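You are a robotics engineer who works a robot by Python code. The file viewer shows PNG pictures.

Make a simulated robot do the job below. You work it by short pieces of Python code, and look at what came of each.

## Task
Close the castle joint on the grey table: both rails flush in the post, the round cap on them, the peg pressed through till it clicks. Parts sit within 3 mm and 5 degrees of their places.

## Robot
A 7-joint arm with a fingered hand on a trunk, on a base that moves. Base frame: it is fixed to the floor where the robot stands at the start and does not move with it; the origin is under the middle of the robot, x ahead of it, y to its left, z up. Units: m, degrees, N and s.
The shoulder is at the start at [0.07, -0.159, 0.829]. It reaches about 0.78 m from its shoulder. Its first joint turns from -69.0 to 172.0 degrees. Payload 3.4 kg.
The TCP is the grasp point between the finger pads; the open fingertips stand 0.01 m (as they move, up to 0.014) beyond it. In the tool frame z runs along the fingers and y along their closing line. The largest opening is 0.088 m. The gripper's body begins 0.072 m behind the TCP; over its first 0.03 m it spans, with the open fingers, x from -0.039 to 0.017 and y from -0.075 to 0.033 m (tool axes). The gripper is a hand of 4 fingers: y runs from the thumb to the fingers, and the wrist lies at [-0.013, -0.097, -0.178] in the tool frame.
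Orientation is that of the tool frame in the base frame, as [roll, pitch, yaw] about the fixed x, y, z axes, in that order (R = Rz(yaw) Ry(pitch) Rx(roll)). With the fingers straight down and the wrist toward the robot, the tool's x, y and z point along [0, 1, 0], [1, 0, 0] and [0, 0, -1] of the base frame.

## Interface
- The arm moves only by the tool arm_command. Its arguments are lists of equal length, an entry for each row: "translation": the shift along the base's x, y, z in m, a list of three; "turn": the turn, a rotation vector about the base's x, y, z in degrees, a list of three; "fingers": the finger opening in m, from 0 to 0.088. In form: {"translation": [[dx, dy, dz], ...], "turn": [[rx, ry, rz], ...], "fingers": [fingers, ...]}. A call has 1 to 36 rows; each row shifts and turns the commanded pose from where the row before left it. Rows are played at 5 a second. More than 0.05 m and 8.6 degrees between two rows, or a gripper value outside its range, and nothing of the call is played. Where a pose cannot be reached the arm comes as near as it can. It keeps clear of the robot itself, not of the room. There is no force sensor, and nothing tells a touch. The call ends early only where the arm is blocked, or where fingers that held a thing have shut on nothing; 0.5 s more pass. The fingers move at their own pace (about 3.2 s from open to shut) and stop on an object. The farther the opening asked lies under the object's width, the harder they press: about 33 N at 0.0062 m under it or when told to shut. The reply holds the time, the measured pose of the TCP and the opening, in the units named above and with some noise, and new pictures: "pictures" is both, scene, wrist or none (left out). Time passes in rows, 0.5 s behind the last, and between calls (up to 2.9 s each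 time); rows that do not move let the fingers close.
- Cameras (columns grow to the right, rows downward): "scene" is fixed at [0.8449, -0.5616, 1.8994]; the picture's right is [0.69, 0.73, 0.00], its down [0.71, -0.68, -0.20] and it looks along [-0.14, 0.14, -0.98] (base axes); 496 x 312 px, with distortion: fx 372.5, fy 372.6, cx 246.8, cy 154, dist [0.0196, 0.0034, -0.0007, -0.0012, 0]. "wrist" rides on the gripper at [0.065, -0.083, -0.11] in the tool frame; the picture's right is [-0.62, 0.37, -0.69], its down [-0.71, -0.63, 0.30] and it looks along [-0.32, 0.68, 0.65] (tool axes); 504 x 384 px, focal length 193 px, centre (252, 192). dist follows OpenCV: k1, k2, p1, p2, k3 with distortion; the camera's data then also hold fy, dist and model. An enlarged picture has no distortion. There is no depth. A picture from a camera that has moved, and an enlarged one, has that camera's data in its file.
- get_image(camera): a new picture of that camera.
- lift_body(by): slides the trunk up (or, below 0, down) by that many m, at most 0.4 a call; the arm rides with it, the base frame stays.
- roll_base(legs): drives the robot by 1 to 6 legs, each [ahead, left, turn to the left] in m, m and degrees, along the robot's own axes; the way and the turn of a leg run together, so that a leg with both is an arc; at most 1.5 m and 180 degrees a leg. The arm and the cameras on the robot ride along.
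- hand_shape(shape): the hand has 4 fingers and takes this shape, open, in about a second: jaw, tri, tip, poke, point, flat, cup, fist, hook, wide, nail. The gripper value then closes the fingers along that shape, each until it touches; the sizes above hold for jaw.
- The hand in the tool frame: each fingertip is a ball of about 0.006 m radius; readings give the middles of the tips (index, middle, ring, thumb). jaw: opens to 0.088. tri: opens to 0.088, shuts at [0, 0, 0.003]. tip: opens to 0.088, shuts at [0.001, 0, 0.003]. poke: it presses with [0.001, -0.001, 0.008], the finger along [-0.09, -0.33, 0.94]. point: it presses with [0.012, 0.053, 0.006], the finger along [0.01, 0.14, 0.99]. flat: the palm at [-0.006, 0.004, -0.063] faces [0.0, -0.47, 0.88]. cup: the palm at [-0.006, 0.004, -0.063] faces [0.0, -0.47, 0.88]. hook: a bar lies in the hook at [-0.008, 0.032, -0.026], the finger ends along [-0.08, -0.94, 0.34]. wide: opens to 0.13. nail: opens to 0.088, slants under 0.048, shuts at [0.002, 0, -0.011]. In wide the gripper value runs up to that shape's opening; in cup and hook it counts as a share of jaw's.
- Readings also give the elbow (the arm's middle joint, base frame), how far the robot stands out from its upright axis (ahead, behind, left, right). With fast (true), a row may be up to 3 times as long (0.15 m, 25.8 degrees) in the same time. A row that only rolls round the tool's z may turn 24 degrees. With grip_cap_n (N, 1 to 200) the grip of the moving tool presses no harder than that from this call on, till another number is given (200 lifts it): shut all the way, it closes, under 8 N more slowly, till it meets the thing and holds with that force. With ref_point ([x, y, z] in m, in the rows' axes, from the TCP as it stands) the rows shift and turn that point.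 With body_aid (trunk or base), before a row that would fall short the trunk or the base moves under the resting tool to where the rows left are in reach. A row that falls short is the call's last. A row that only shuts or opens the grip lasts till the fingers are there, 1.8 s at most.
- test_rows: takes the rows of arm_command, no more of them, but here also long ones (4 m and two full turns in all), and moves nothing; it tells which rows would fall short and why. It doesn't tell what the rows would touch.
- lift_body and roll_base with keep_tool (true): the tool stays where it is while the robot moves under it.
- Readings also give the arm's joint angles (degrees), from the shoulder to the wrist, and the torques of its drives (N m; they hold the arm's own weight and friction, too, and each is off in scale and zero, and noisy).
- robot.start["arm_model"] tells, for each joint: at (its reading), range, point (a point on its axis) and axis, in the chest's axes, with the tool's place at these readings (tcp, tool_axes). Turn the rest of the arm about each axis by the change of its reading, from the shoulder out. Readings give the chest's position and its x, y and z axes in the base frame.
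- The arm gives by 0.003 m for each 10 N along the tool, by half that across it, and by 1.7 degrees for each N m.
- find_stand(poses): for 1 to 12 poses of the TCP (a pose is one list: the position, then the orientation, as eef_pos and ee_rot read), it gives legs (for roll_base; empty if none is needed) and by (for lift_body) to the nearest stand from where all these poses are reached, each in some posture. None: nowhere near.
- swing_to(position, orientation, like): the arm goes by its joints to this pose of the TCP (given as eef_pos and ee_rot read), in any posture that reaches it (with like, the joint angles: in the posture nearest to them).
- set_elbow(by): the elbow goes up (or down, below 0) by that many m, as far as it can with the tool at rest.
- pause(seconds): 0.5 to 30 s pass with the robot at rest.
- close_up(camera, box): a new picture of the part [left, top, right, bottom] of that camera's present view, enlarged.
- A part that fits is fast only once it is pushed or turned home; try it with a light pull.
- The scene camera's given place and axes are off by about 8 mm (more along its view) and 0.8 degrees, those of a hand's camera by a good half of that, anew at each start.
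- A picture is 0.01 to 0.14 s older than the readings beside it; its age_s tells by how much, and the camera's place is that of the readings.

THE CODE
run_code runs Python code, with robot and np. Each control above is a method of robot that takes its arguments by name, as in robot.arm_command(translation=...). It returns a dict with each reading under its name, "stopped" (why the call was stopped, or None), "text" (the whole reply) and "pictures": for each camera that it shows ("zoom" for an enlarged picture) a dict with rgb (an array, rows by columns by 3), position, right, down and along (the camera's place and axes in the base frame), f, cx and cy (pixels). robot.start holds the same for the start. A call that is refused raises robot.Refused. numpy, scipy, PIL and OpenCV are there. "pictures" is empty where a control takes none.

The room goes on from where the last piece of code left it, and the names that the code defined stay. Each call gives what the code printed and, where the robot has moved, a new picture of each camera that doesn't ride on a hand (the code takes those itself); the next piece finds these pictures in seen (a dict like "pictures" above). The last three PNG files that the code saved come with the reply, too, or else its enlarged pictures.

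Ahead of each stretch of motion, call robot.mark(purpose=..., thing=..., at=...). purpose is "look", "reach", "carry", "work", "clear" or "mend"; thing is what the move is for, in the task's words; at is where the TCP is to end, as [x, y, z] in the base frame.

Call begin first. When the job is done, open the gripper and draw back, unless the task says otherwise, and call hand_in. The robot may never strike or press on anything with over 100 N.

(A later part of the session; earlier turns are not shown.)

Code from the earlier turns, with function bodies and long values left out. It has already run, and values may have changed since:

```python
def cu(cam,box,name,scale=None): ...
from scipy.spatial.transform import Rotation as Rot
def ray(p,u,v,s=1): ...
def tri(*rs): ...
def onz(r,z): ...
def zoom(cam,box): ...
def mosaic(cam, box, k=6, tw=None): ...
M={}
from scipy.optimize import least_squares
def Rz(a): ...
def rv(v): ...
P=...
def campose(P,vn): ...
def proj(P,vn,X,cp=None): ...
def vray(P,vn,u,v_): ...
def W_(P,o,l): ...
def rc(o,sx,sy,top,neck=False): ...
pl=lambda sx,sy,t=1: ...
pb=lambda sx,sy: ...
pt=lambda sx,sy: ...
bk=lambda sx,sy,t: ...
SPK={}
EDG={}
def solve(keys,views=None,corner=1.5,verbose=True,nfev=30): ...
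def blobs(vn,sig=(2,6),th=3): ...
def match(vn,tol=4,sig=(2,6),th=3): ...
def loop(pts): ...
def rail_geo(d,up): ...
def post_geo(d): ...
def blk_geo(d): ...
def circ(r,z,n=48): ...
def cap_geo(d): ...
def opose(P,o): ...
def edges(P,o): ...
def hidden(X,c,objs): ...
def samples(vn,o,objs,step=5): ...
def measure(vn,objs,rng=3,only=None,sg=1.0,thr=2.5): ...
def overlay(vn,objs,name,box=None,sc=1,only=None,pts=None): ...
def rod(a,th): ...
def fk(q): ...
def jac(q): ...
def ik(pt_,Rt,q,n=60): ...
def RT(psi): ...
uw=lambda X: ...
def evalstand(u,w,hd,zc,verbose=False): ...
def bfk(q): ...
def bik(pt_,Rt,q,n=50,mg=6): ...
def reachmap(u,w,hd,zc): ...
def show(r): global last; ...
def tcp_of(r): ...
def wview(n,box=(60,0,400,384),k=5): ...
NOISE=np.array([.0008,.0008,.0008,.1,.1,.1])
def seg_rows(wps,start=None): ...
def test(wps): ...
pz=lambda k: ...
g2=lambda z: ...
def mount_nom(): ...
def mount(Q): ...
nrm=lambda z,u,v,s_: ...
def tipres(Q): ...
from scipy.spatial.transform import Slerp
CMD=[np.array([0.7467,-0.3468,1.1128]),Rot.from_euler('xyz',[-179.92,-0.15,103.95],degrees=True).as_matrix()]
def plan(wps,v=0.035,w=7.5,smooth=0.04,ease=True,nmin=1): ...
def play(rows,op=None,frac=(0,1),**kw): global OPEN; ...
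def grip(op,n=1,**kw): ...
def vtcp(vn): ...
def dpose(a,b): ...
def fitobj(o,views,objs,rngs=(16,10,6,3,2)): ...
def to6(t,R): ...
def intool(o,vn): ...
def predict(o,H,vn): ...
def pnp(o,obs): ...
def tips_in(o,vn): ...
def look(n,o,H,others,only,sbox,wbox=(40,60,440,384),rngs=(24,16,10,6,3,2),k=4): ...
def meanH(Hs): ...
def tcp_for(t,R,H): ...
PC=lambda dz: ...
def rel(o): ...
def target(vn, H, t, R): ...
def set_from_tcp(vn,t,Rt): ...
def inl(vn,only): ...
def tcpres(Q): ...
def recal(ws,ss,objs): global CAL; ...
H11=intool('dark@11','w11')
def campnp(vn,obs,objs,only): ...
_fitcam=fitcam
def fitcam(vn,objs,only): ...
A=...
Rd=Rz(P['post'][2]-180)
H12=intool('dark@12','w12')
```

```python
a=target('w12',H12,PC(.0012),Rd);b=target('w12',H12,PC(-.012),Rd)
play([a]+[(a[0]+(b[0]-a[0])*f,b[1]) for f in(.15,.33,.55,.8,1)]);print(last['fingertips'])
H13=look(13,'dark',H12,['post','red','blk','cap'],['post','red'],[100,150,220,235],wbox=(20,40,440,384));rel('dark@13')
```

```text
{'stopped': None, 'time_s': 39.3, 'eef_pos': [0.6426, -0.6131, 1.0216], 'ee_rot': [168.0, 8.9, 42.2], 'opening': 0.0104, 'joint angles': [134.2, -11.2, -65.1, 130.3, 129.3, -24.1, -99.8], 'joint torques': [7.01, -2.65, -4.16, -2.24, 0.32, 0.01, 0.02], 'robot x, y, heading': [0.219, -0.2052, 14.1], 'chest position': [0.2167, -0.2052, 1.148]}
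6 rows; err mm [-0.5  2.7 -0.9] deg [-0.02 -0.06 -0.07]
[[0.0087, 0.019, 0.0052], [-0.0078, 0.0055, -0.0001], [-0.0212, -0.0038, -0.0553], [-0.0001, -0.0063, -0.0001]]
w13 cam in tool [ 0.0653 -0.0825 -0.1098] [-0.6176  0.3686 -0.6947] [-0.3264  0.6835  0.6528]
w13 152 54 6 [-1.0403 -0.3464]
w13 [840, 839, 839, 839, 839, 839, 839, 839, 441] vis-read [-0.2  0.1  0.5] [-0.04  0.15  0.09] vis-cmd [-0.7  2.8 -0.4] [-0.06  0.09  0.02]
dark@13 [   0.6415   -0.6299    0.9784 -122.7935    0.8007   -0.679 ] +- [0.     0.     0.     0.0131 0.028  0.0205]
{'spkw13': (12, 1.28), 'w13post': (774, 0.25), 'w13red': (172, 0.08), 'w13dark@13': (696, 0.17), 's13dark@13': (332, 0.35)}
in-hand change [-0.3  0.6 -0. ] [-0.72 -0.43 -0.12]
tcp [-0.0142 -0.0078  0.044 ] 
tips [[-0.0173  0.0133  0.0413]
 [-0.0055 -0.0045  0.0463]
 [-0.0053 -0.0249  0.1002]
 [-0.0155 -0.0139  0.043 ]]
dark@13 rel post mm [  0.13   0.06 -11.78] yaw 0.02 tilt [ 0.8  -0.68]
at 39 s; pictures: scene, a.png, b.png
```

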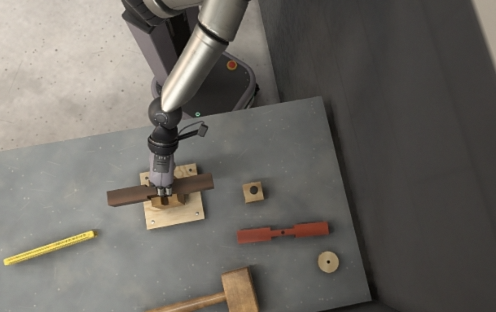

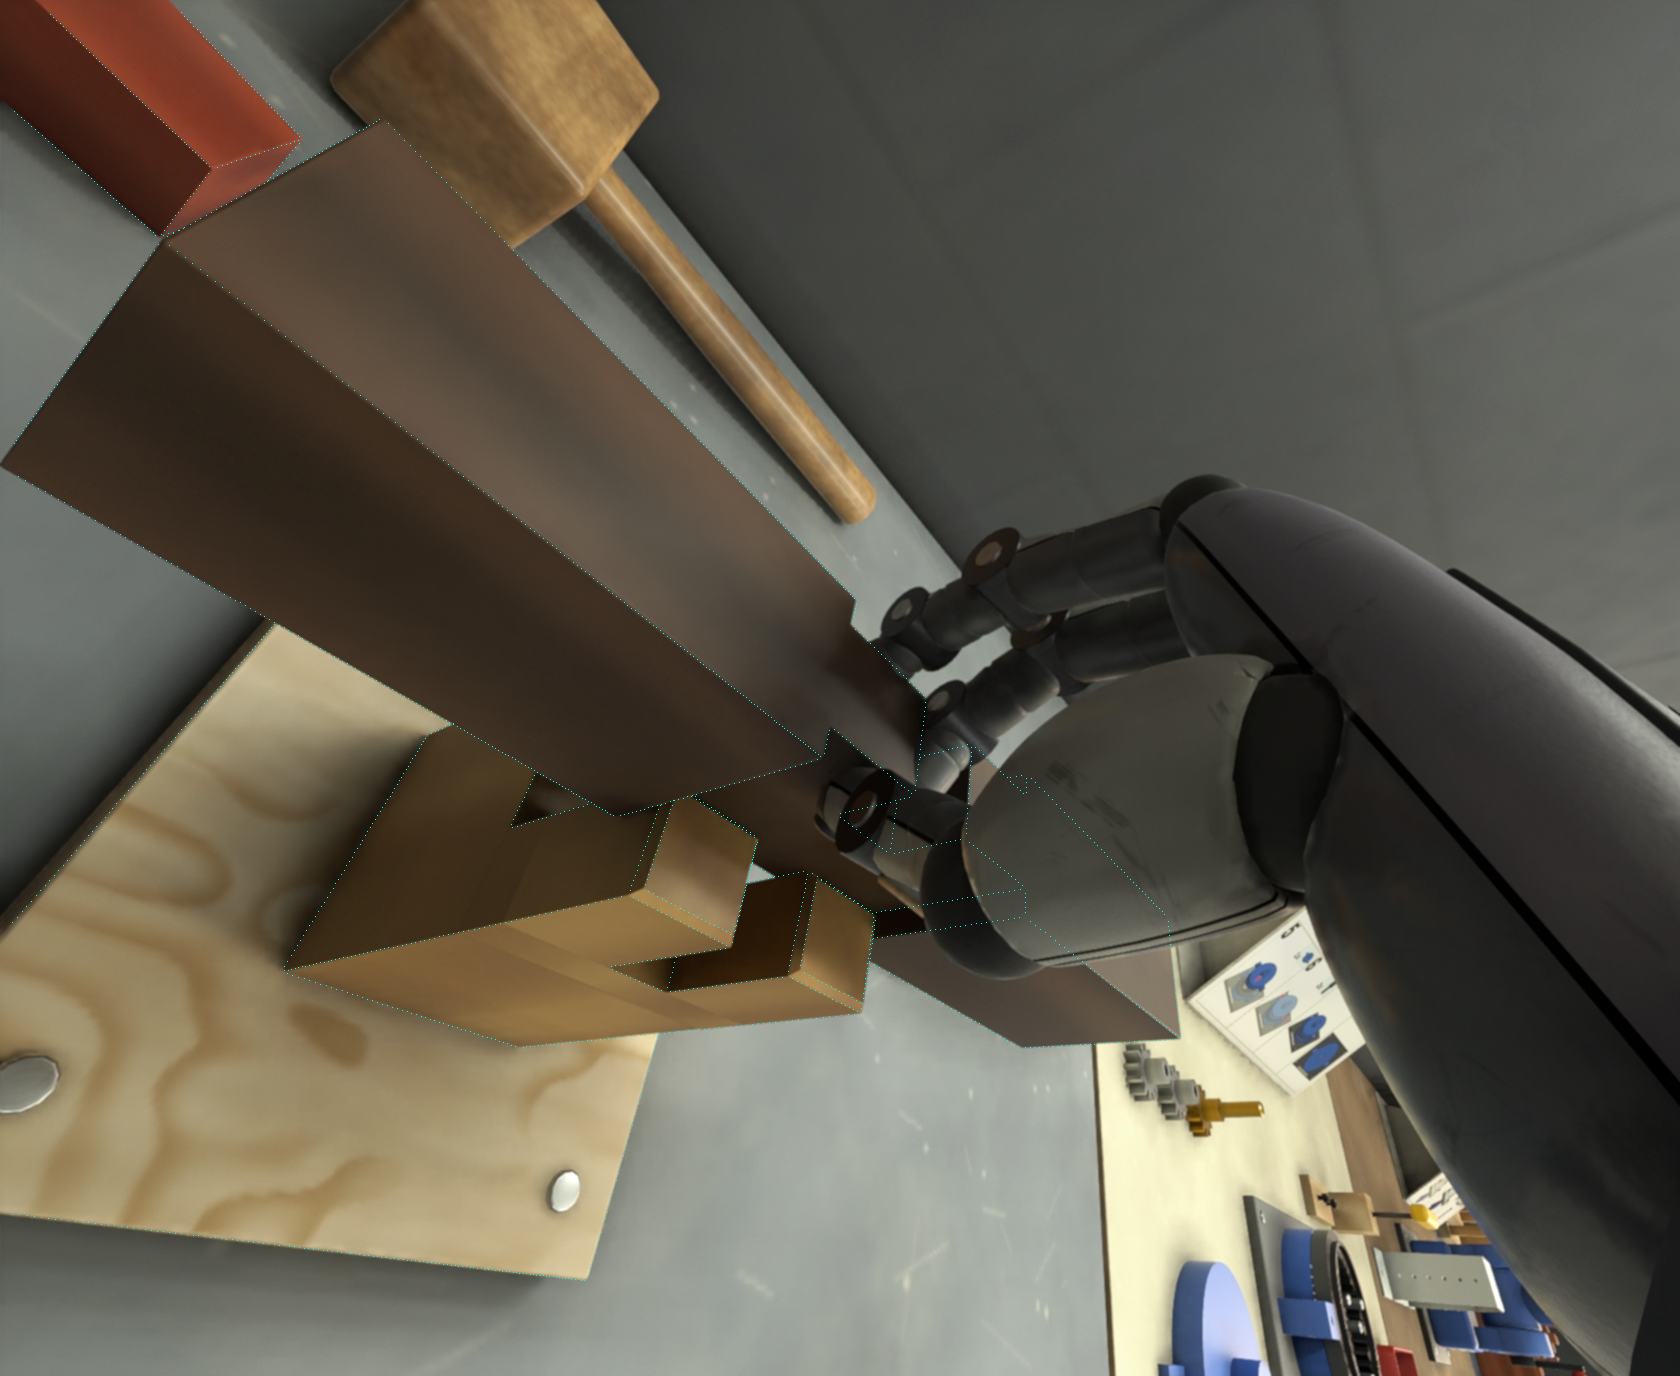

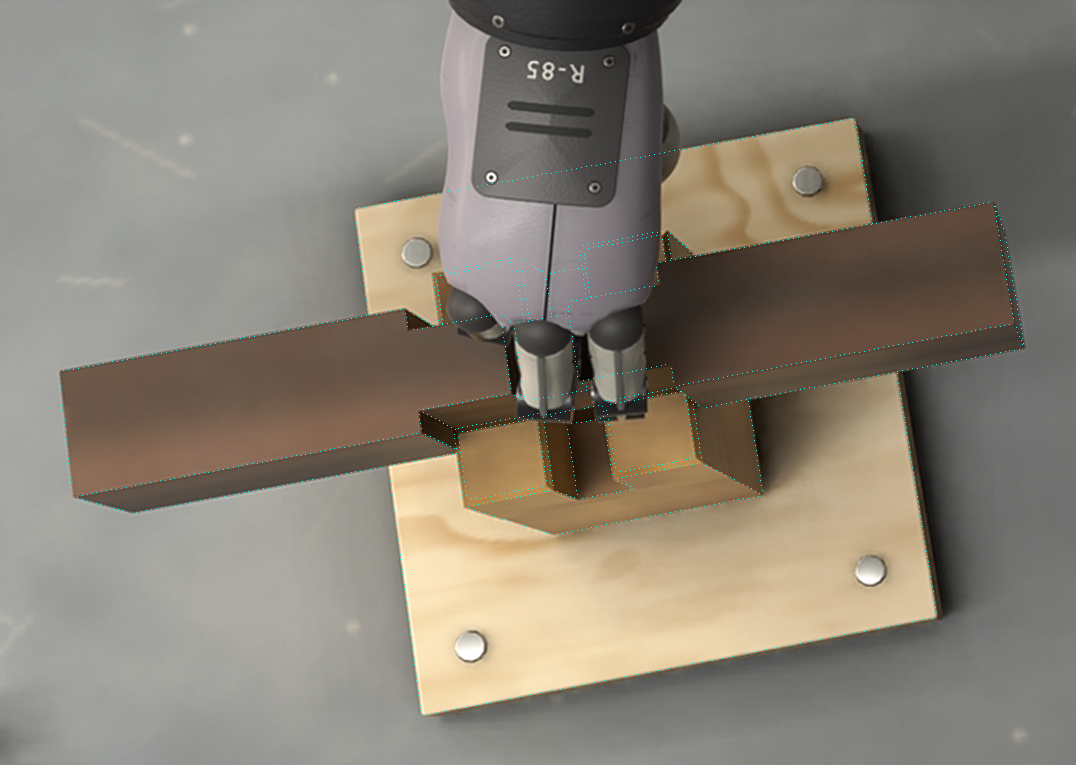

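```python
b=target('w13',H12,PC(-.0328),Rd)
play(plan([b],v=0.006));print(last['fingertips'])
robot.mark(purpose='clear',thing='dark rail',at=(CMD[0]+[0,0,.002]).tolist())
play([(CMD[0]+[0,0,z],CMD[1]) for z in(0,0,0,0,.001,.002)],0.036,frac=(-.3,1));print(last['fingertips'])
def look_seated(n,o,p6,others,only,sbox,wbox=(20,40,440,384)):
    wn,sn,on='w%d'%n,'s%d'%n,'%s@%d'%(o,n)
    wview(wn,wbox,k=4);M[sn]=mosaic('scene',sbox);P[on]=np.array(p6);A=others+[on]
    fitcam(wn,A,only);fitobj(on,[wn,sn],A,(10,6,3,2));rel(on);overlay(wn,A,'a');overlay(sn,A,'b',sc=1.5)
look_seated(14,'dark',to6(PC(-.05),Rd),['post','red','blk','cap'],['post','red'],[100,150,220,235])
```

```text
{'stopped': None, 'time_s': 40.9, 'eef_pos': [0.6433, -0.6154, 1.0013], 'ee_rot': [168.1, 8.9, 42.2], 'opening': 0.0104, 'joint angles': [128.7, -10.6, -65.1, 130.2, 134.6, -27.5, -100.9], 'joint torques': [7.86, -2.01, -4.41, -3.55, 0.51, -0.08, 0.13], 'robot x, y, heading': [0.219, -0.2052, 14.1], 'chest position': [0.2163, -0.205, 1.148]}
6 rows; err mm [-0.1  1.3 -0.5] deg [-0.13 -0.15 -0.21]
[[0.0087, 0.019, 0.0052], [-0.0078, 0.0055, -0.0001], [-0.0212, -0.0038, -0.0553], [-0.0001, -0.0063, -0.0001]]
{'stopped': None, 'time_s': 43.3, 'eef_pos': [0.6433, -0.6141, 1.0037], 'ee_rot': [168.2, 9.1, 42.3], 'opening': 0.0382, 'joint angles': [129.2, -10.6, -65.2, 130.2, 133.9, -27.3, -100.8], 'joint torques': [7.25, -1.86, -4.1, -2.34, 0.24, -0.02, 0.1], 'robot x, y, heading': [0.219, -0.2052, 14.1], 'chest position': [0.2171, -0.2049, 1.1482]}
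6 rows; err mm [-0.1  2.6 -0.1] deg [-0.2   0.06 -0.12]
[[0.0073, 0.0233, 0.0029], [-0.0068, 0.0235, 0.0032], [-0.0205, -0.0056, -0.0469], [0.0, -0.0263, 0.0016]]
w14 cam in tool [ 0.0644 -0.0823 -0.1106] [-0.6201  0.367  -0.6933] [-0.3253  0.6838  0.6531]
w14 152 51 12 [-1.0338  0.0157]
w14 [858, 858, 858, 858, 858, 858, 858, 858, 257] vis-read [-1.4  0.1  0.3] [ 0.06 -0.07 -0.  ] vis-cmd [-1.4  2.7  0.3] [-0.14 -0.   -0.12]
dark@14 [   0.6416   -0.6305    0.9402 -122.802     0.1099    0.059 ] +- [0.     0.     0.     0.0144 0.0311 0.0267]
{'spkw14': (24, 0.81), 'w14post': (796, 0.26), 'w14red': (182, 0.15), 'w14dark@14': (634, 0.2), 's14dark@14': (293, 0.34)}
dark@14 rel post mm [ -0.32  -0.25 -49.99] yaw 0.01 tilt [0.11 0.06]
at 43 s; pictures: scene, a.png, b.png
```

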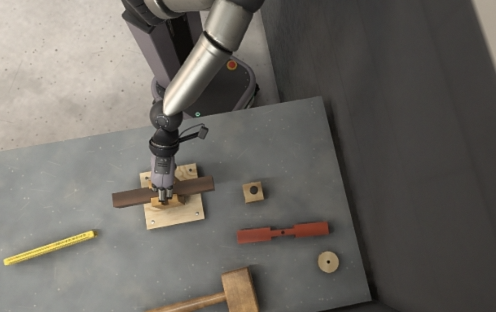

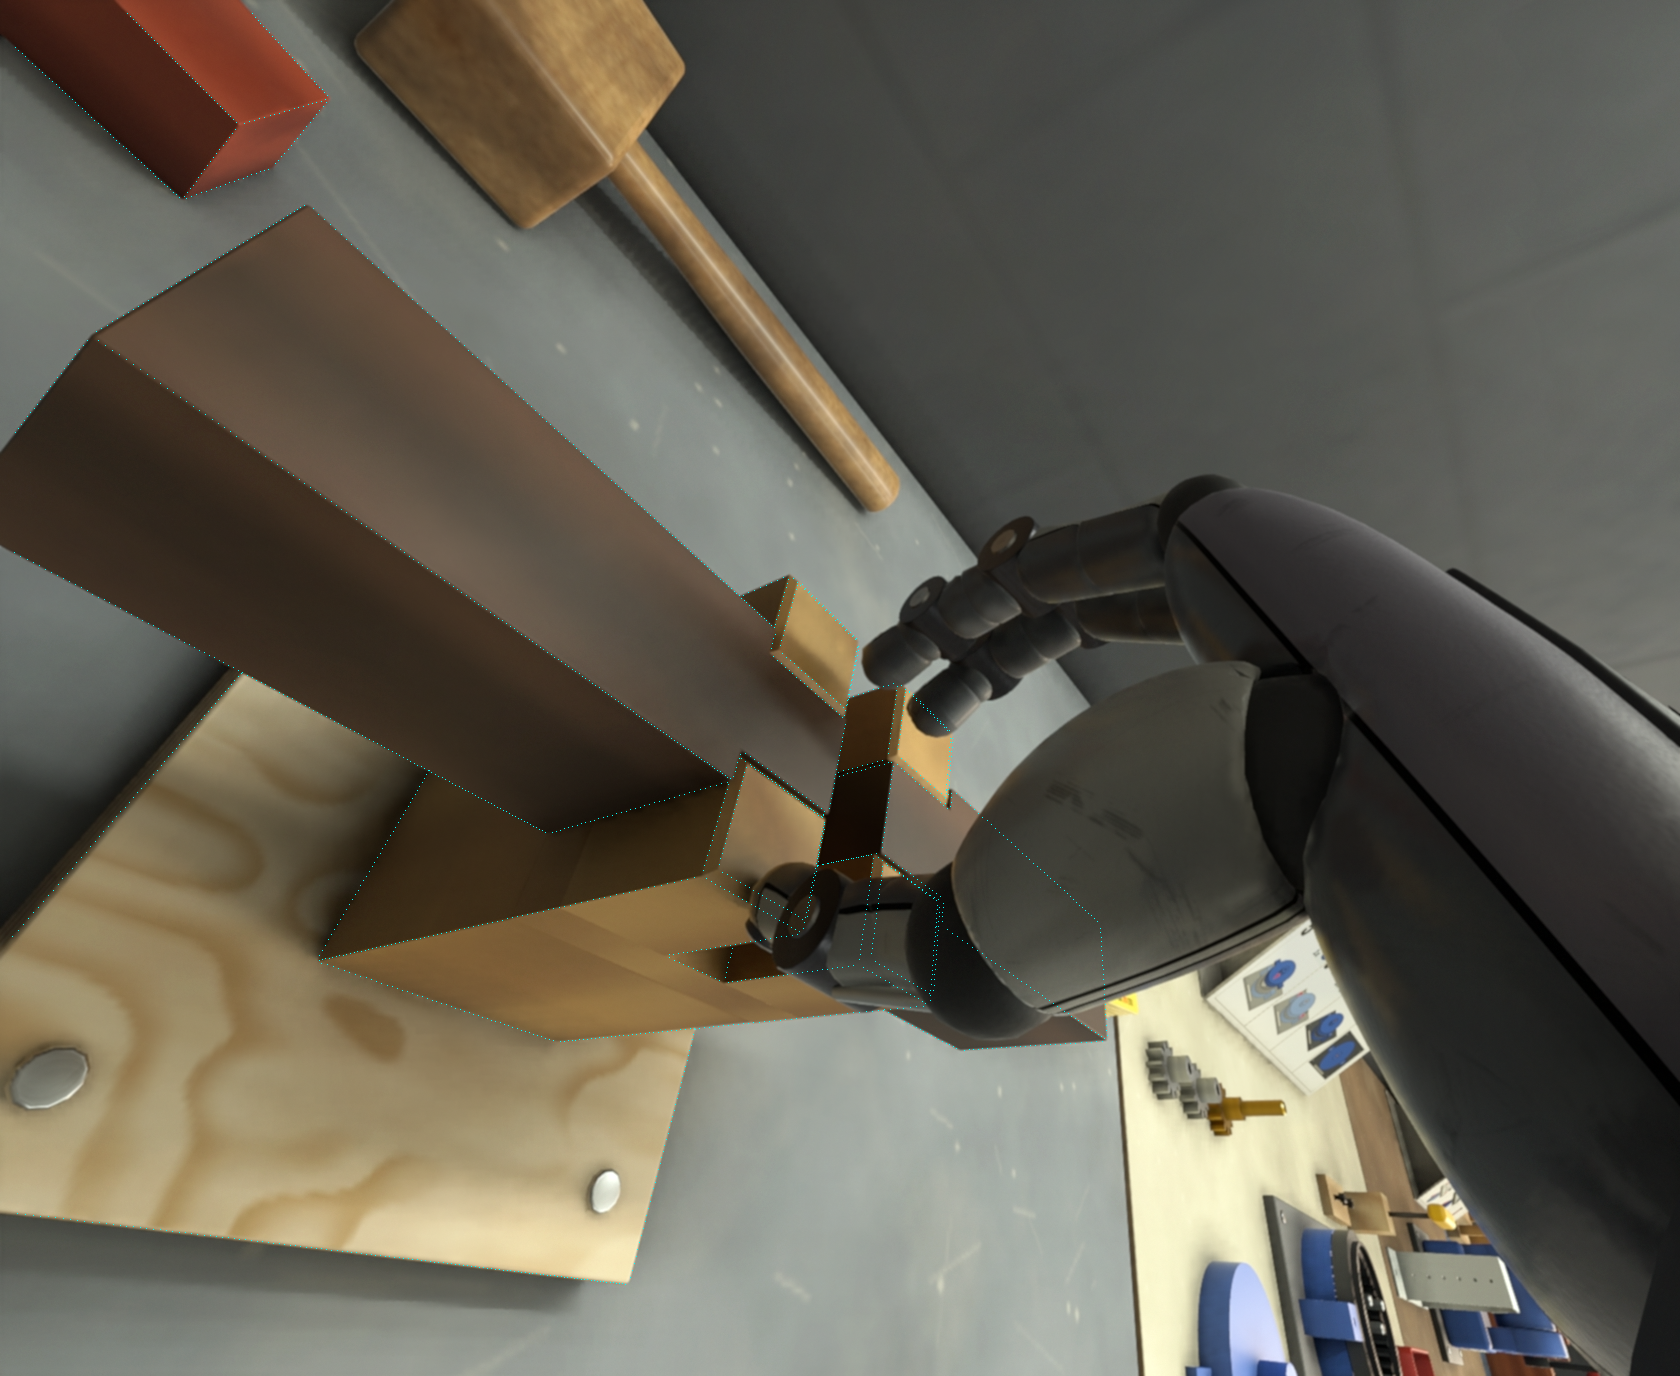

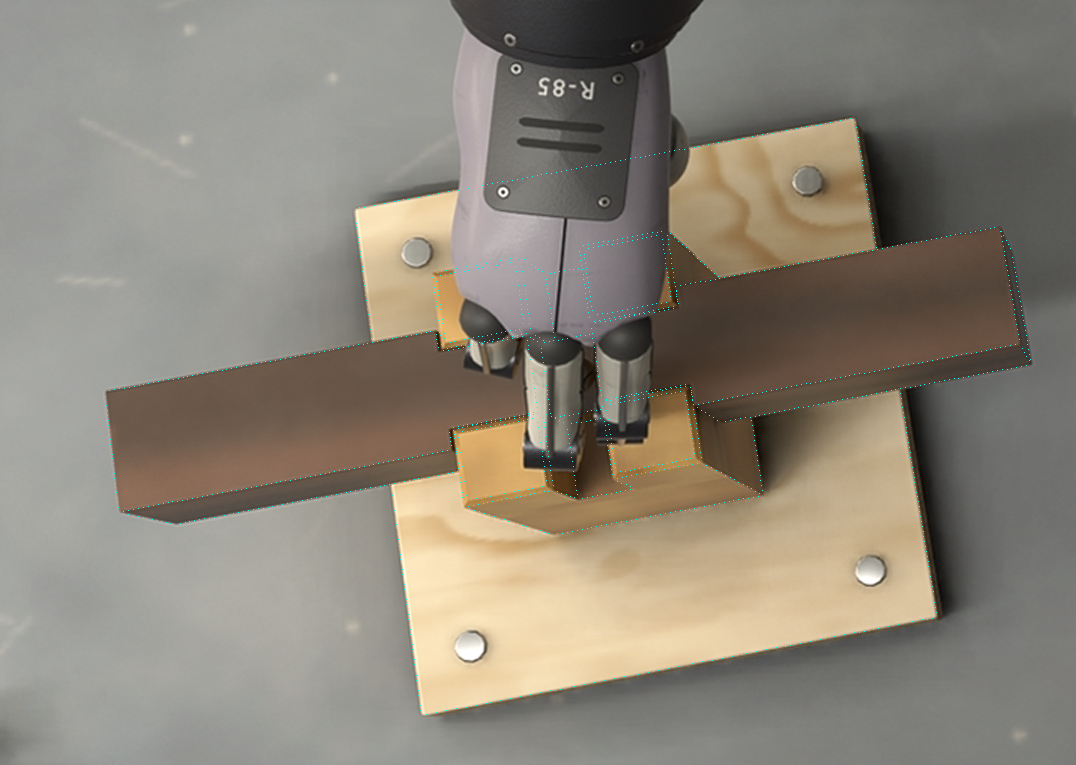

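```python
Rr=RT(P['red'][2]-90);Xg=W_(P,'red',[0,0,.0303])[0];Xp=Xg+[0,0,.03]
wps=[(CMD[0]+[0.01,0.005,.035],CMD[1]),(np.r_[Xp[:2]*.85+CMD[0][:2]*.15,1.0],Rr),(Xp+[0,0,.02],Rr),(Xp,Rr)]
for a in(57.2,-122.8): test(wps+[(Xg,Rr),(Xg+[0,0,.13],Rr),(PC(.06),RT(a)),(PC(.008),RT(a))])
robot.mark(purpose='reach',thing='red rail',at=Xg.tolist())
play(plan(wps,smooth=0.025),0.036);print(last['fingertips'])
B=['post','dark@14','red','blk','cap']
wview('w15',(20,40,440,384),k=4);fitcam('w15',B,['red','cap']);tips_in('red','w15');overlay('w15',B,'a')
```

```text
every row is in reach
fingertips at the last pose, as now bent (base frame): [[0.647, -0.606, 0.996], [0.66, -0.615, 0.996], [0.655, -0.647, 1.046], [0.627, -0.653, 0.997]]
every row is in reach
fingertips at the last pose, as now bent (base frame): [[0.635, -0.655, 0.996], [0.622, -0.647, 0.996], [0.627, -0.615, 1.046], [0.655, -0.609, 0.997]]
{'stopped': None, 'time_s': 47.2, 'eef_pos': [0.9263, -0.4739, 0.9113], 'ee_rot': [179.9, 0.2, 52.3], 'opening': 0.037, 'joint angles': [115.5, 25.3, -1.9, 57.7, 127.4, 30.6, -114.4], 'joint torques': [13.32, -1.54, 0.56, -4.36, -0.23, -0.09, 0.07], 'robot x, y, heading': [0.219, -0.2052, 14.1], 'chest position': [0.2174, -0.2042, 1.1474]}
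14 rows; err mm [-0.9  2.4  0.5] deg [-0.22  0.04  0.12]
[[0.0073, 0.0233, 0.0029], [-0.0068, 0.0235, 0.0032], [-0.0205, -0.0056, -0.0469], [-0.0006, -0.0254, 0.0017]]
w15 cam in tool [ 0.0657 -0.082  -0.1097] [-0.6197  0.3688 -0.6928] [-0.3248  0.6832  0.6541]
w15 152 71 27 [-0.813   0.3164]
w15 [876, 876, 876, 876, 876, 876, 876, 876, 876] vis-read [-0.5  0.1  0.1] [-0.05 -0.    0.02] vis-cmd [-1.4  2.6  0.6] [-0.27  0.04  0.14]
tcp [0.0012 0.0027 0.0609] 
tips [[ 0.0085 -0.0206  0.058 ]
 [-0.0056 -0.0209  0.0578]
 [-0.0191  0.0083  0.1079]
 [ 0.0005  0.0281  0.0591]]
at 47 s; pictures: scene, a.png
```

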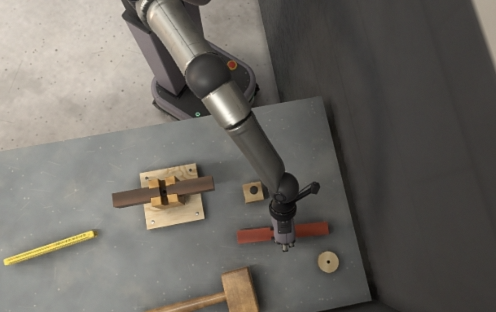

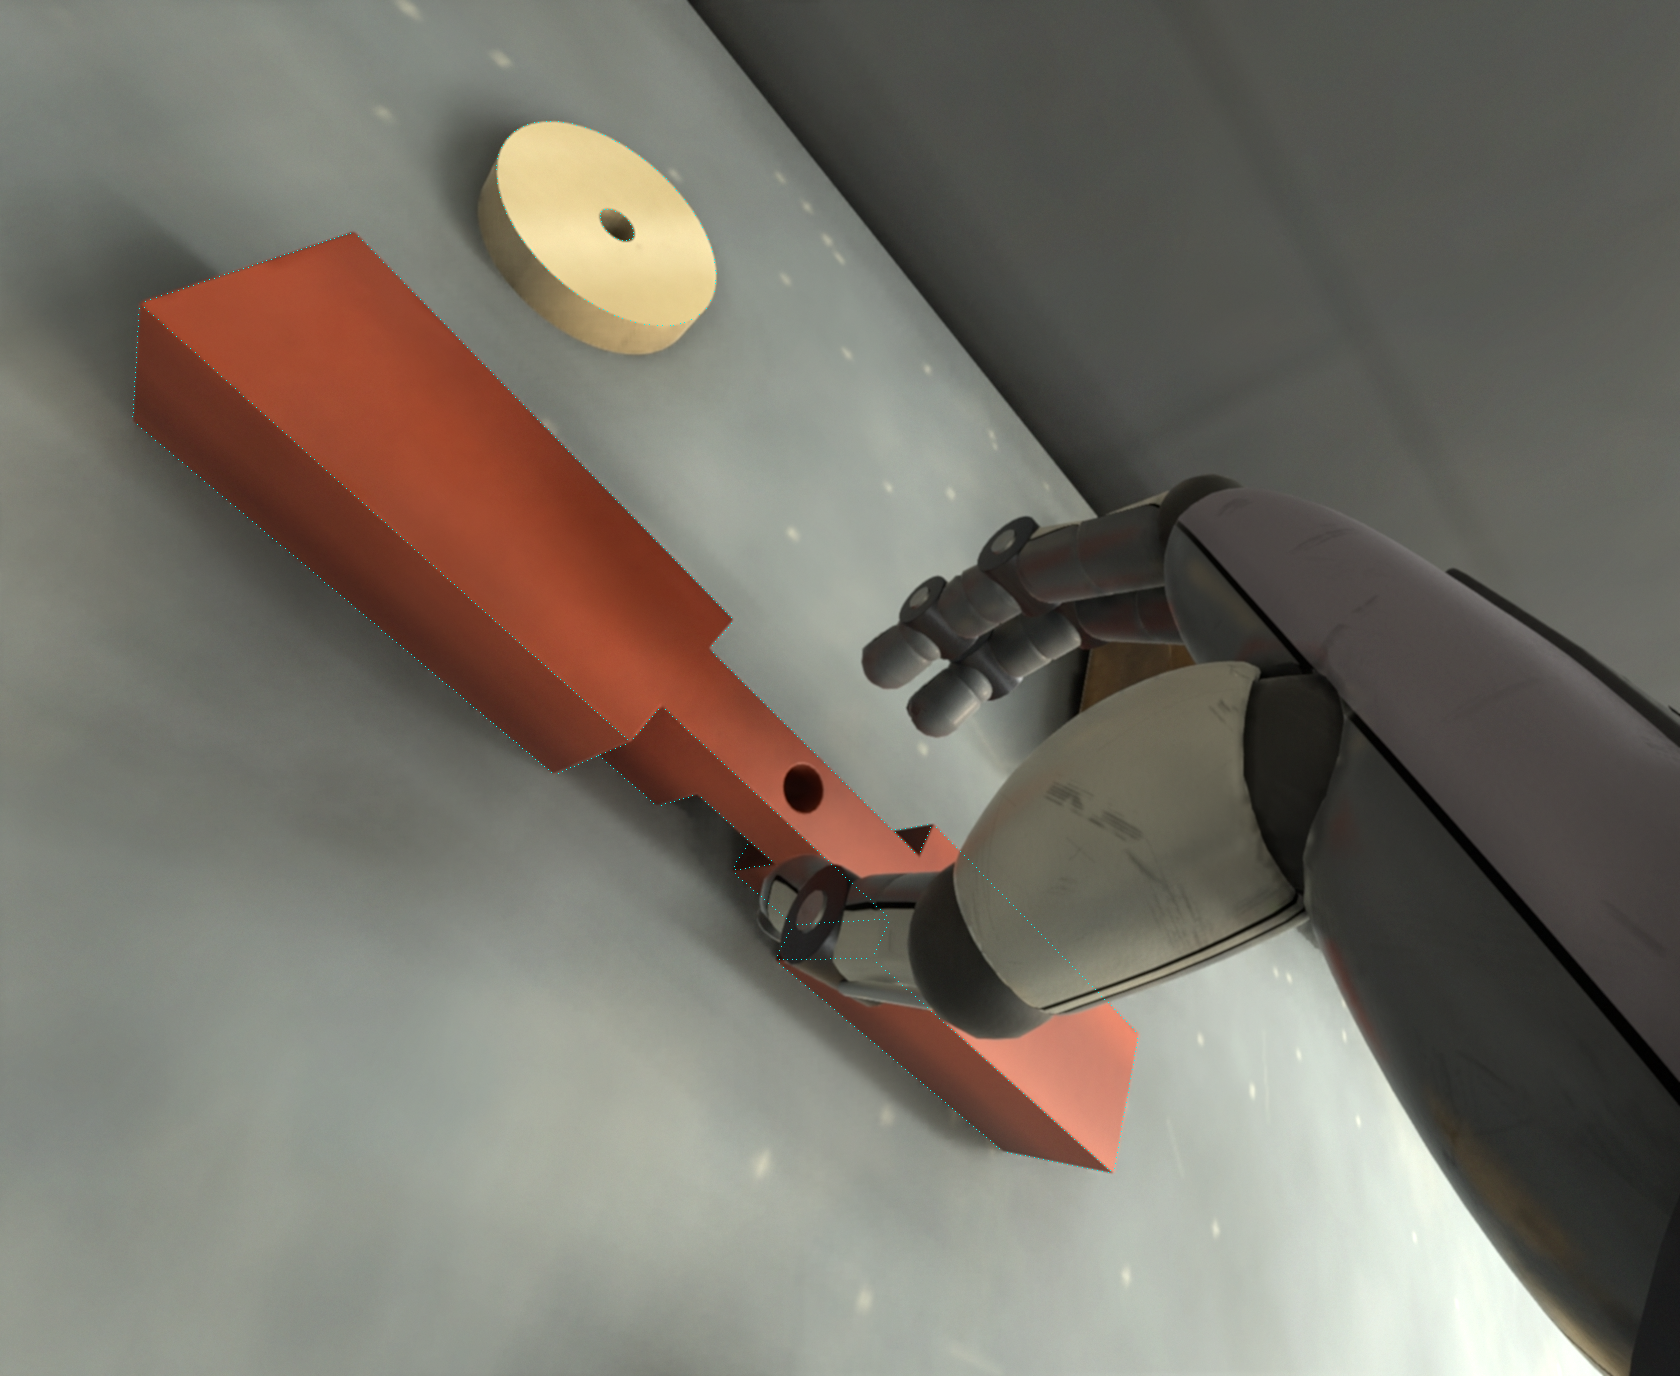

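```python
I0=(np.zeros(3),np.eye(3))
play(plan([target('w15',I0,Xg,Rr)],v=0.013),0.027)
grip(0.0,grip_cap_n=14)
assert 0.006<last['opening']<0.02
robot.mark(purpose='carry',thing='red rail',at=PC(.01).tolist())
play(plan([(CMD[0]+[0,0,.035],CMD[1])],v=0.014));print(last['fingertips'])
t,R=opose(P,'red');Hr=(Rr.T@(t-Xg),Rr.T@R)
H16=look(16,'red',Hr,['post','dark@14','blk','cap'],['cap'],[230,205,345,280],wbox=(20,40,440,384))
```

```text
{'stopped': None, 'time_s': 48.6, 'eef_pos': [0.9265, -0.4784, 0.8807], 'ee_rot': [179.9, -0.2, 52.3], 'opening': 0.0284, 'joint angles': [110.7, 25.9, -1.0, 55.3, 126.6, 28.1, -112.7], 'joint torques': [12.7, -2.12, 0.38, -4.24, -0.26, -0.22, 0.16], 'robot x, y, heading': [0.219, -0.2052, 14.1], 'chest position': [0.2175, -0.2043, 1.1474]}
5 rows; err mm [-2.1  0.5  0.5] deg [-0.18 -0.16  0.26]
{'stopped': None, 'time_s': 50.2, 'eef_pos': [0.9265, -0.478, 0.8804], 'ee_rot': [179.9, -0.2, 52.3], 'opening': 0.0111, 'joint angles': [110.6, 25.9, -1.0, 55.3, 126.6, 28.1, -112.7], 'joint torques': [12.76, -1.17, 0.59, -4.74, -0.22, -0.25, 0.08], 'robot x, y, heading': [0.219, -0.2052, 14.1], 'chest position': [0.2173, -0.2042, 1.1474]}
1 rows; err mm [-2.1  0.9  0.2] deg [-0.18 -0.16  0.26]
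[[0.0067, 0.0104, 0.0031], [-0.0078, 0.0111, 0.003], [-0.0204, -0.006, -0.0515], [0.0004, -0.0128, 0.0019]]
{'stopped': None, 'time_s': 51.8, 'eef_pos': [0.9281, -0.4754, 0.9173], 'ee_rot': [180.0, -0.2, 52.3], 'opening': 0.011, 'joint angles': [115.8, 26.6, -0.1, 57.2, 125.8, 31.6, -114.5], 'joint torques': [14.39, -2.88, 0.57, -4.94, -0.41, -0.32, 0.13], 'robot x, y, heading': [0.219, -0.2052, 14.1], 'chest position': [0.2178, -0.2044, 1.1474]}
5 rows; err mm [-0.5  3.5  2.1] deg [-0.12 -0.08  0.26]
[[0.0067, 0.0104, 0.0031], [-0.0075, 0.0105, 0.0032], [-0.0209, -0.0042, -0.0547], [0.0004, -0.0128, 0.0019]]
w16 cam in tool [ 0.0656 -0.0823 -0.1086] [-0.6196  0.3689 -0.6929] [-0.3251  0.6829  0.6542]
w16 152 60 24 [-0.0886 -0.0276]
w16 [99, 99, 99, 99, 99, 99, 99, 99, 99] vis-read [-0.4  0.1 -1.6] [-0.02 -0.01  0.02] vis-cmd [-0.9  3.6  0.5] [-0.13 -0.1   0.28]
red@16 [ 0.9266 -0.4741  0.8854 52.2574  0.9723  1.766 ] +- [0.     0.     0.     0.0111 0.0334 0.0193]
{'spkw16': (48, 0.35), 'w16cap': (103, 0.12), 'w16red@16': (935, 0.14), 's16red@16': (325, 0.63)}
in-hand change [ 0.2 -1.6 -0. ] [ 0.99 -1.96  0.06]
tcp [-0.0012 -0.0011  0.0303] 
tips [[ 0.0056 -0.0116  0.0276]
 [-0.0086 -0.0117  0.027 ]
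 [-0.024   0.004   0.0841]
 [-0.0008  0.0117  0.0281]]
at 52 s; pictures: scene, a.png, b.png
```

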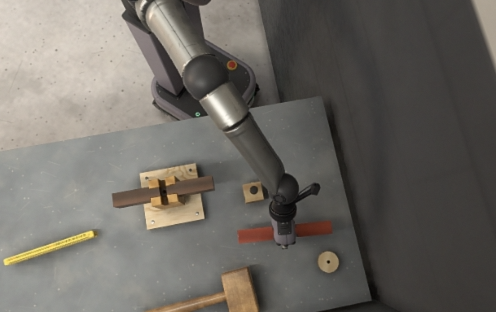

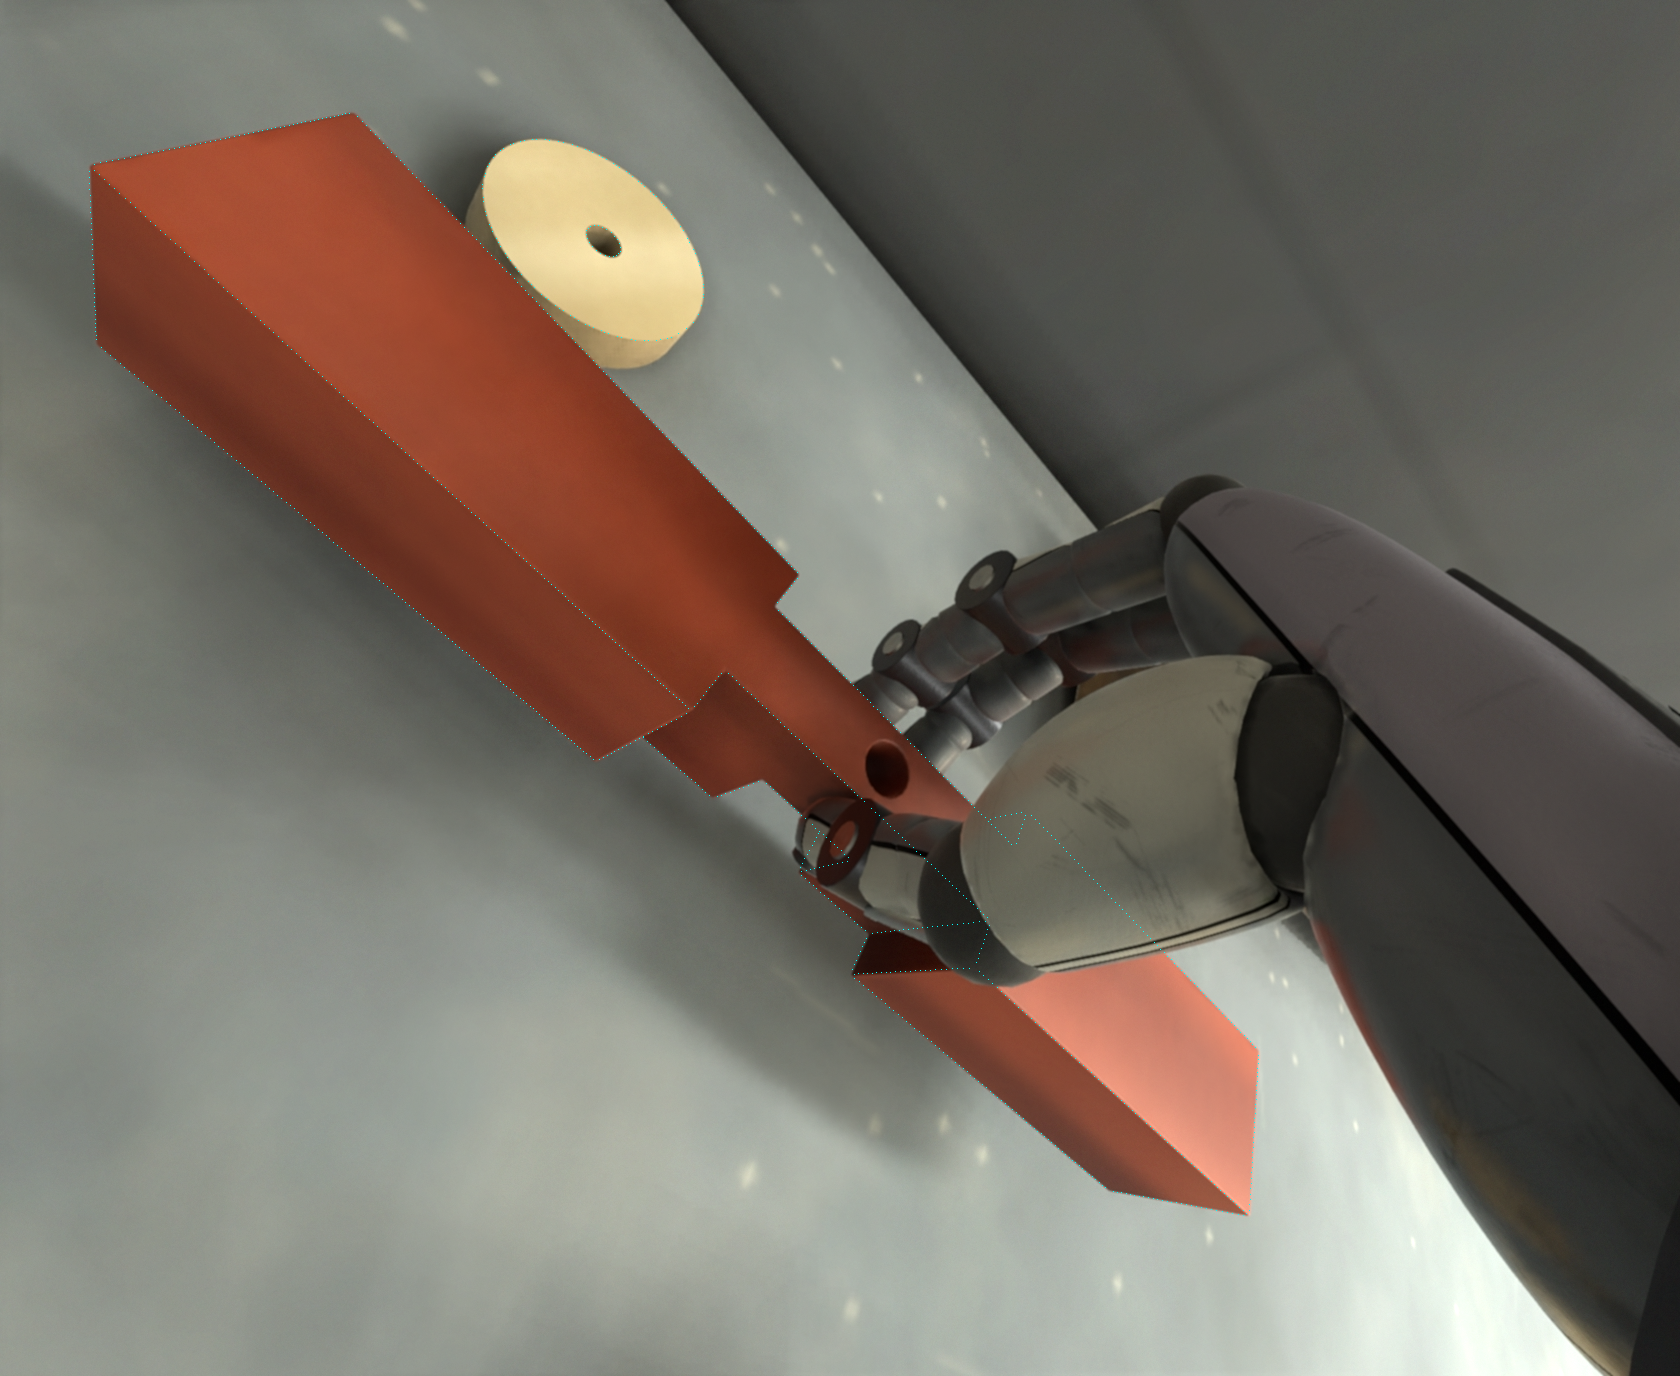

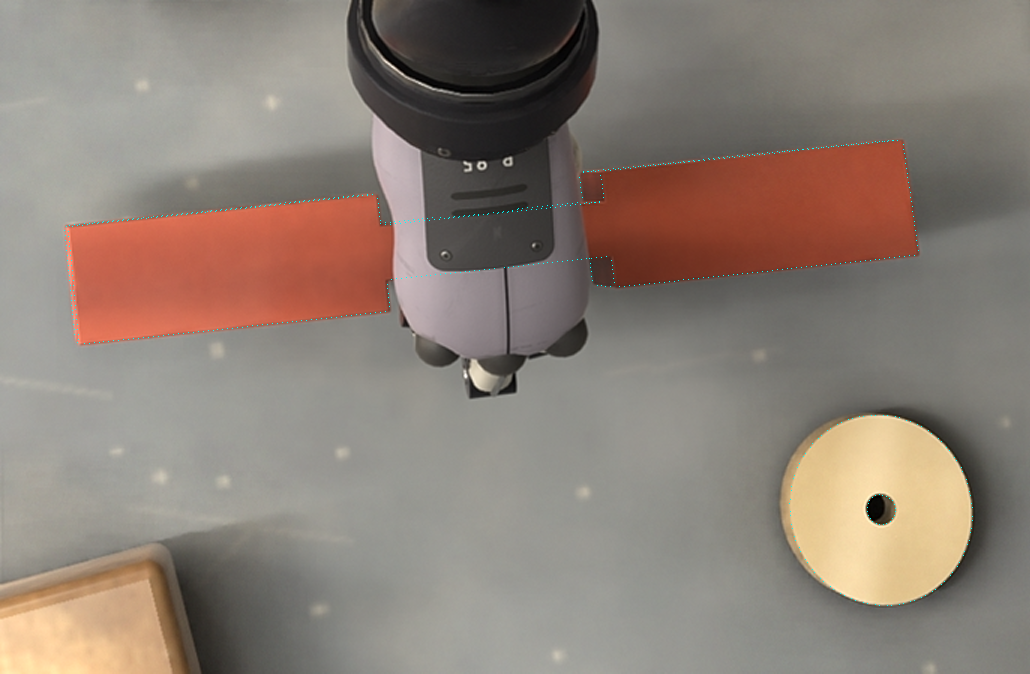

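```python
def simrows(rows,q=None,c=None,Rb=None):
    q=np.array(last['joint angles'] if q is None else q,float);c=np.array(last['chest position']) if c is None else c;Rb=np.array(last['chest axes']).T if Rb is None else Rb;out=[]
    for X,R in rows:
        q,e=ik(Rb.T@(X-c),Rb.T@R,q,7);out.append(np.r_[q,e*1000])
    return np.array(out)
def carry_rows(turn):
    X,R=target('w16',H16,PC(.008),Rz(P['post'][2]+turn));sl=Slerp([0,1],Rot.from_matrix([CMD[1],R]))
    return plan([(np.r_[CMD[0][:2],1.0],sl(.1).as_matrix()),(np.r_[CMD[0][:2]*.75+X[:2]*.25,1.055],sl(.4).as_matrix()),(X+[0,0,.028],R),(X,R)],v=0.028,w=7,smooth=0.02)
for turn in(90,-90):
    rows=carry_rows(turn);tr,tu=seg_rows(rows,CMD);print(turn,len(rows),robot.test_rows(translation=tr,turn=tu,fingers=[0]*len(tr))['text'][:300]);print(simrows(rows)[::2].round(0))
```

```text
90 19 would fall short: row 10, 11, 12, 13, 14, 15, 16, 17 (row 10: joint 7 at its end (1 is at the shoulder); short by 0.026 m and 6.0 degrees; another posture of the arm reaches the last pose; with body_aid the robot looks for a place from which the rows are in reach)
fingertips at the last pose, as now
[[ 117.   30.    4.   57.  122.   33. -116.    0.]
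 [ 124.   35.   11.   59.  115.   38. -123.    0.]
 [ 133.   45.   17.   66.  109.   41. -135.    0.]
 [ 143.   59.   23.   74.  104.   46. -153.    0.]
 [ 150.   75.   32.   79.  100.   56. -172.    3.]
 [ 150.   89.   45.   82.   97.   69. -172.   69.]
 [ 151.   97.   53.   81.  100.   80. -172.  133.]
 [ 154.  101.   57.   76.  103.   92. -172.  192.]
 [ 158.  102.   57.   70.  104.  104. -172.  247.]
 [ 161.  105.   55.   70.  101.  105. -172.  255.]]
-90 19 every row is in reach
fingertips at the last pose, as now bent (base frame): [[0.641, -0.644, 1.026], [0.628, -0.636, 1.025], [0.624, -0.616, 1.083], [0.647, -0.621, 1.026]]
[[ 117.   29.    3.   57.  122.   35. -114.    0.]
 [ 121.   30.    8.   56.  117.   44. -111.    0.]
 [ 128.   31.    9.   59.  113.   53. -103.    0.]
 [ 136.   33.    6.   67.  110.   62.  -90.    0.]
 [ 144.   35.    2.   75.  108.   69.  -79.    0.]
 [ 152.   37.   -3.   83.  107.   73.  -69.    0.]
 [ 159.   37.  -11.   90.  109.   76.  -61.    0.]
 [ 165.   35.  -21.   95.  114.   76.  -56.    0.]
 [ 166.   30.  -31.   98.  121.   73.  -53.    0.]
 [ 162.   27.  -34.  100.  125.   66.  -52.    0.]]
at 52 s; pictures: scene
```

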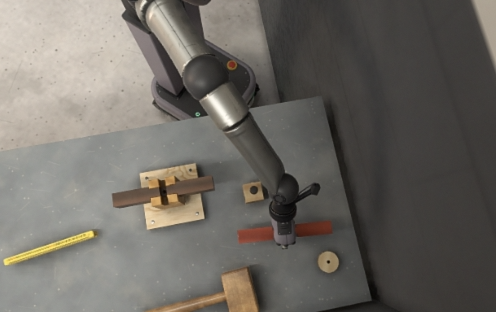

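```python
Rq=Rz(P['post'][2]-90)
play(carry_rows(-90));print(last['fingertips'])
OT=['post','dark@14','blk','cap']
H17=look(17,'red',H16,OT,['post','dark@14'],[105,132,220,250],wbox=(20,40,440,384));rel('red@17')
```

```text
{'stopped': None, 'time_s': 56.1, 'eef_pos': [0.6399, -0.6322, 1.0285], 'ee_rot': [179.1, -1.8, -32.9], 'opening': 0.0112, 'joint angles': [154.1, 17.7, -40.8, 100.1, 139.1, 57.4, -61.0], 'joint torques': [6.56, -5.66, -0.82, -4.39, -0.55, 0.22, 0.15], 'robot x, y, heading': [0.219, -0.2052, 14.1], 'chest position': [0.2162, -0.2057, 1.1488]}
19 rows; err mm [-0.9  1.7  0.6] deg [0.06 0.21 0.11]
[[0.0067, 0.0104, 0.0031], [-0.0075, 0.0105, 0.0032], [-0.0209, -0.0042, -0.0547], [0.0004, -0.0128, 0.0019]]
w17 cam in tool [ 0.0655 -0.0807 -0.1096] [-0.6199  0.3693 -0.6924] [-0.3235  0.6836  0.6543]
w17 152 94 7 [-0.2891  0.4603]
w17 [1014, 1014, 1014, 1014, 1014, 1013, 1013, 957, 682] vis-read [-0.5 -1.2 -1.1] [ 0.07 -0.03  0.04] vis-cmd [-1.4  0.5 -0.5] [0.13 0.19 0.15]
red@17 [  0.6409  -0.6328   0.9973 -32.5328   0.2979   0.0349] +- [0.     0.     0.     0.0113 0.0323 0.0194]
{'spkw17': (14, 1.02), 'w17post': (645, 0.15), 'w17dark@14': (462, 0.11), 'w17red@17': (943, 0.17), 's17red@17': (319, 0.43)}
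in-hand change [-0.1 -0.2 -0.1] [ 0.14  0.15 -0.4 ]
tcp [-0.001  -0.0012  0.0301] 
tips [[ 0.0057 -0.0117  0.0274]
 [-0.0085 -0.0117  0.0269]
 [-0.0236  0.0042  0.084 ]
 [-0.0005  0.0116  0.028 ]]
red@17 rel post mm [-2.64 -0.99  7.15] yaw 0.28 tilt [0.3  0.03]
at 56 s; pictures: scene, a.png, b.png
```

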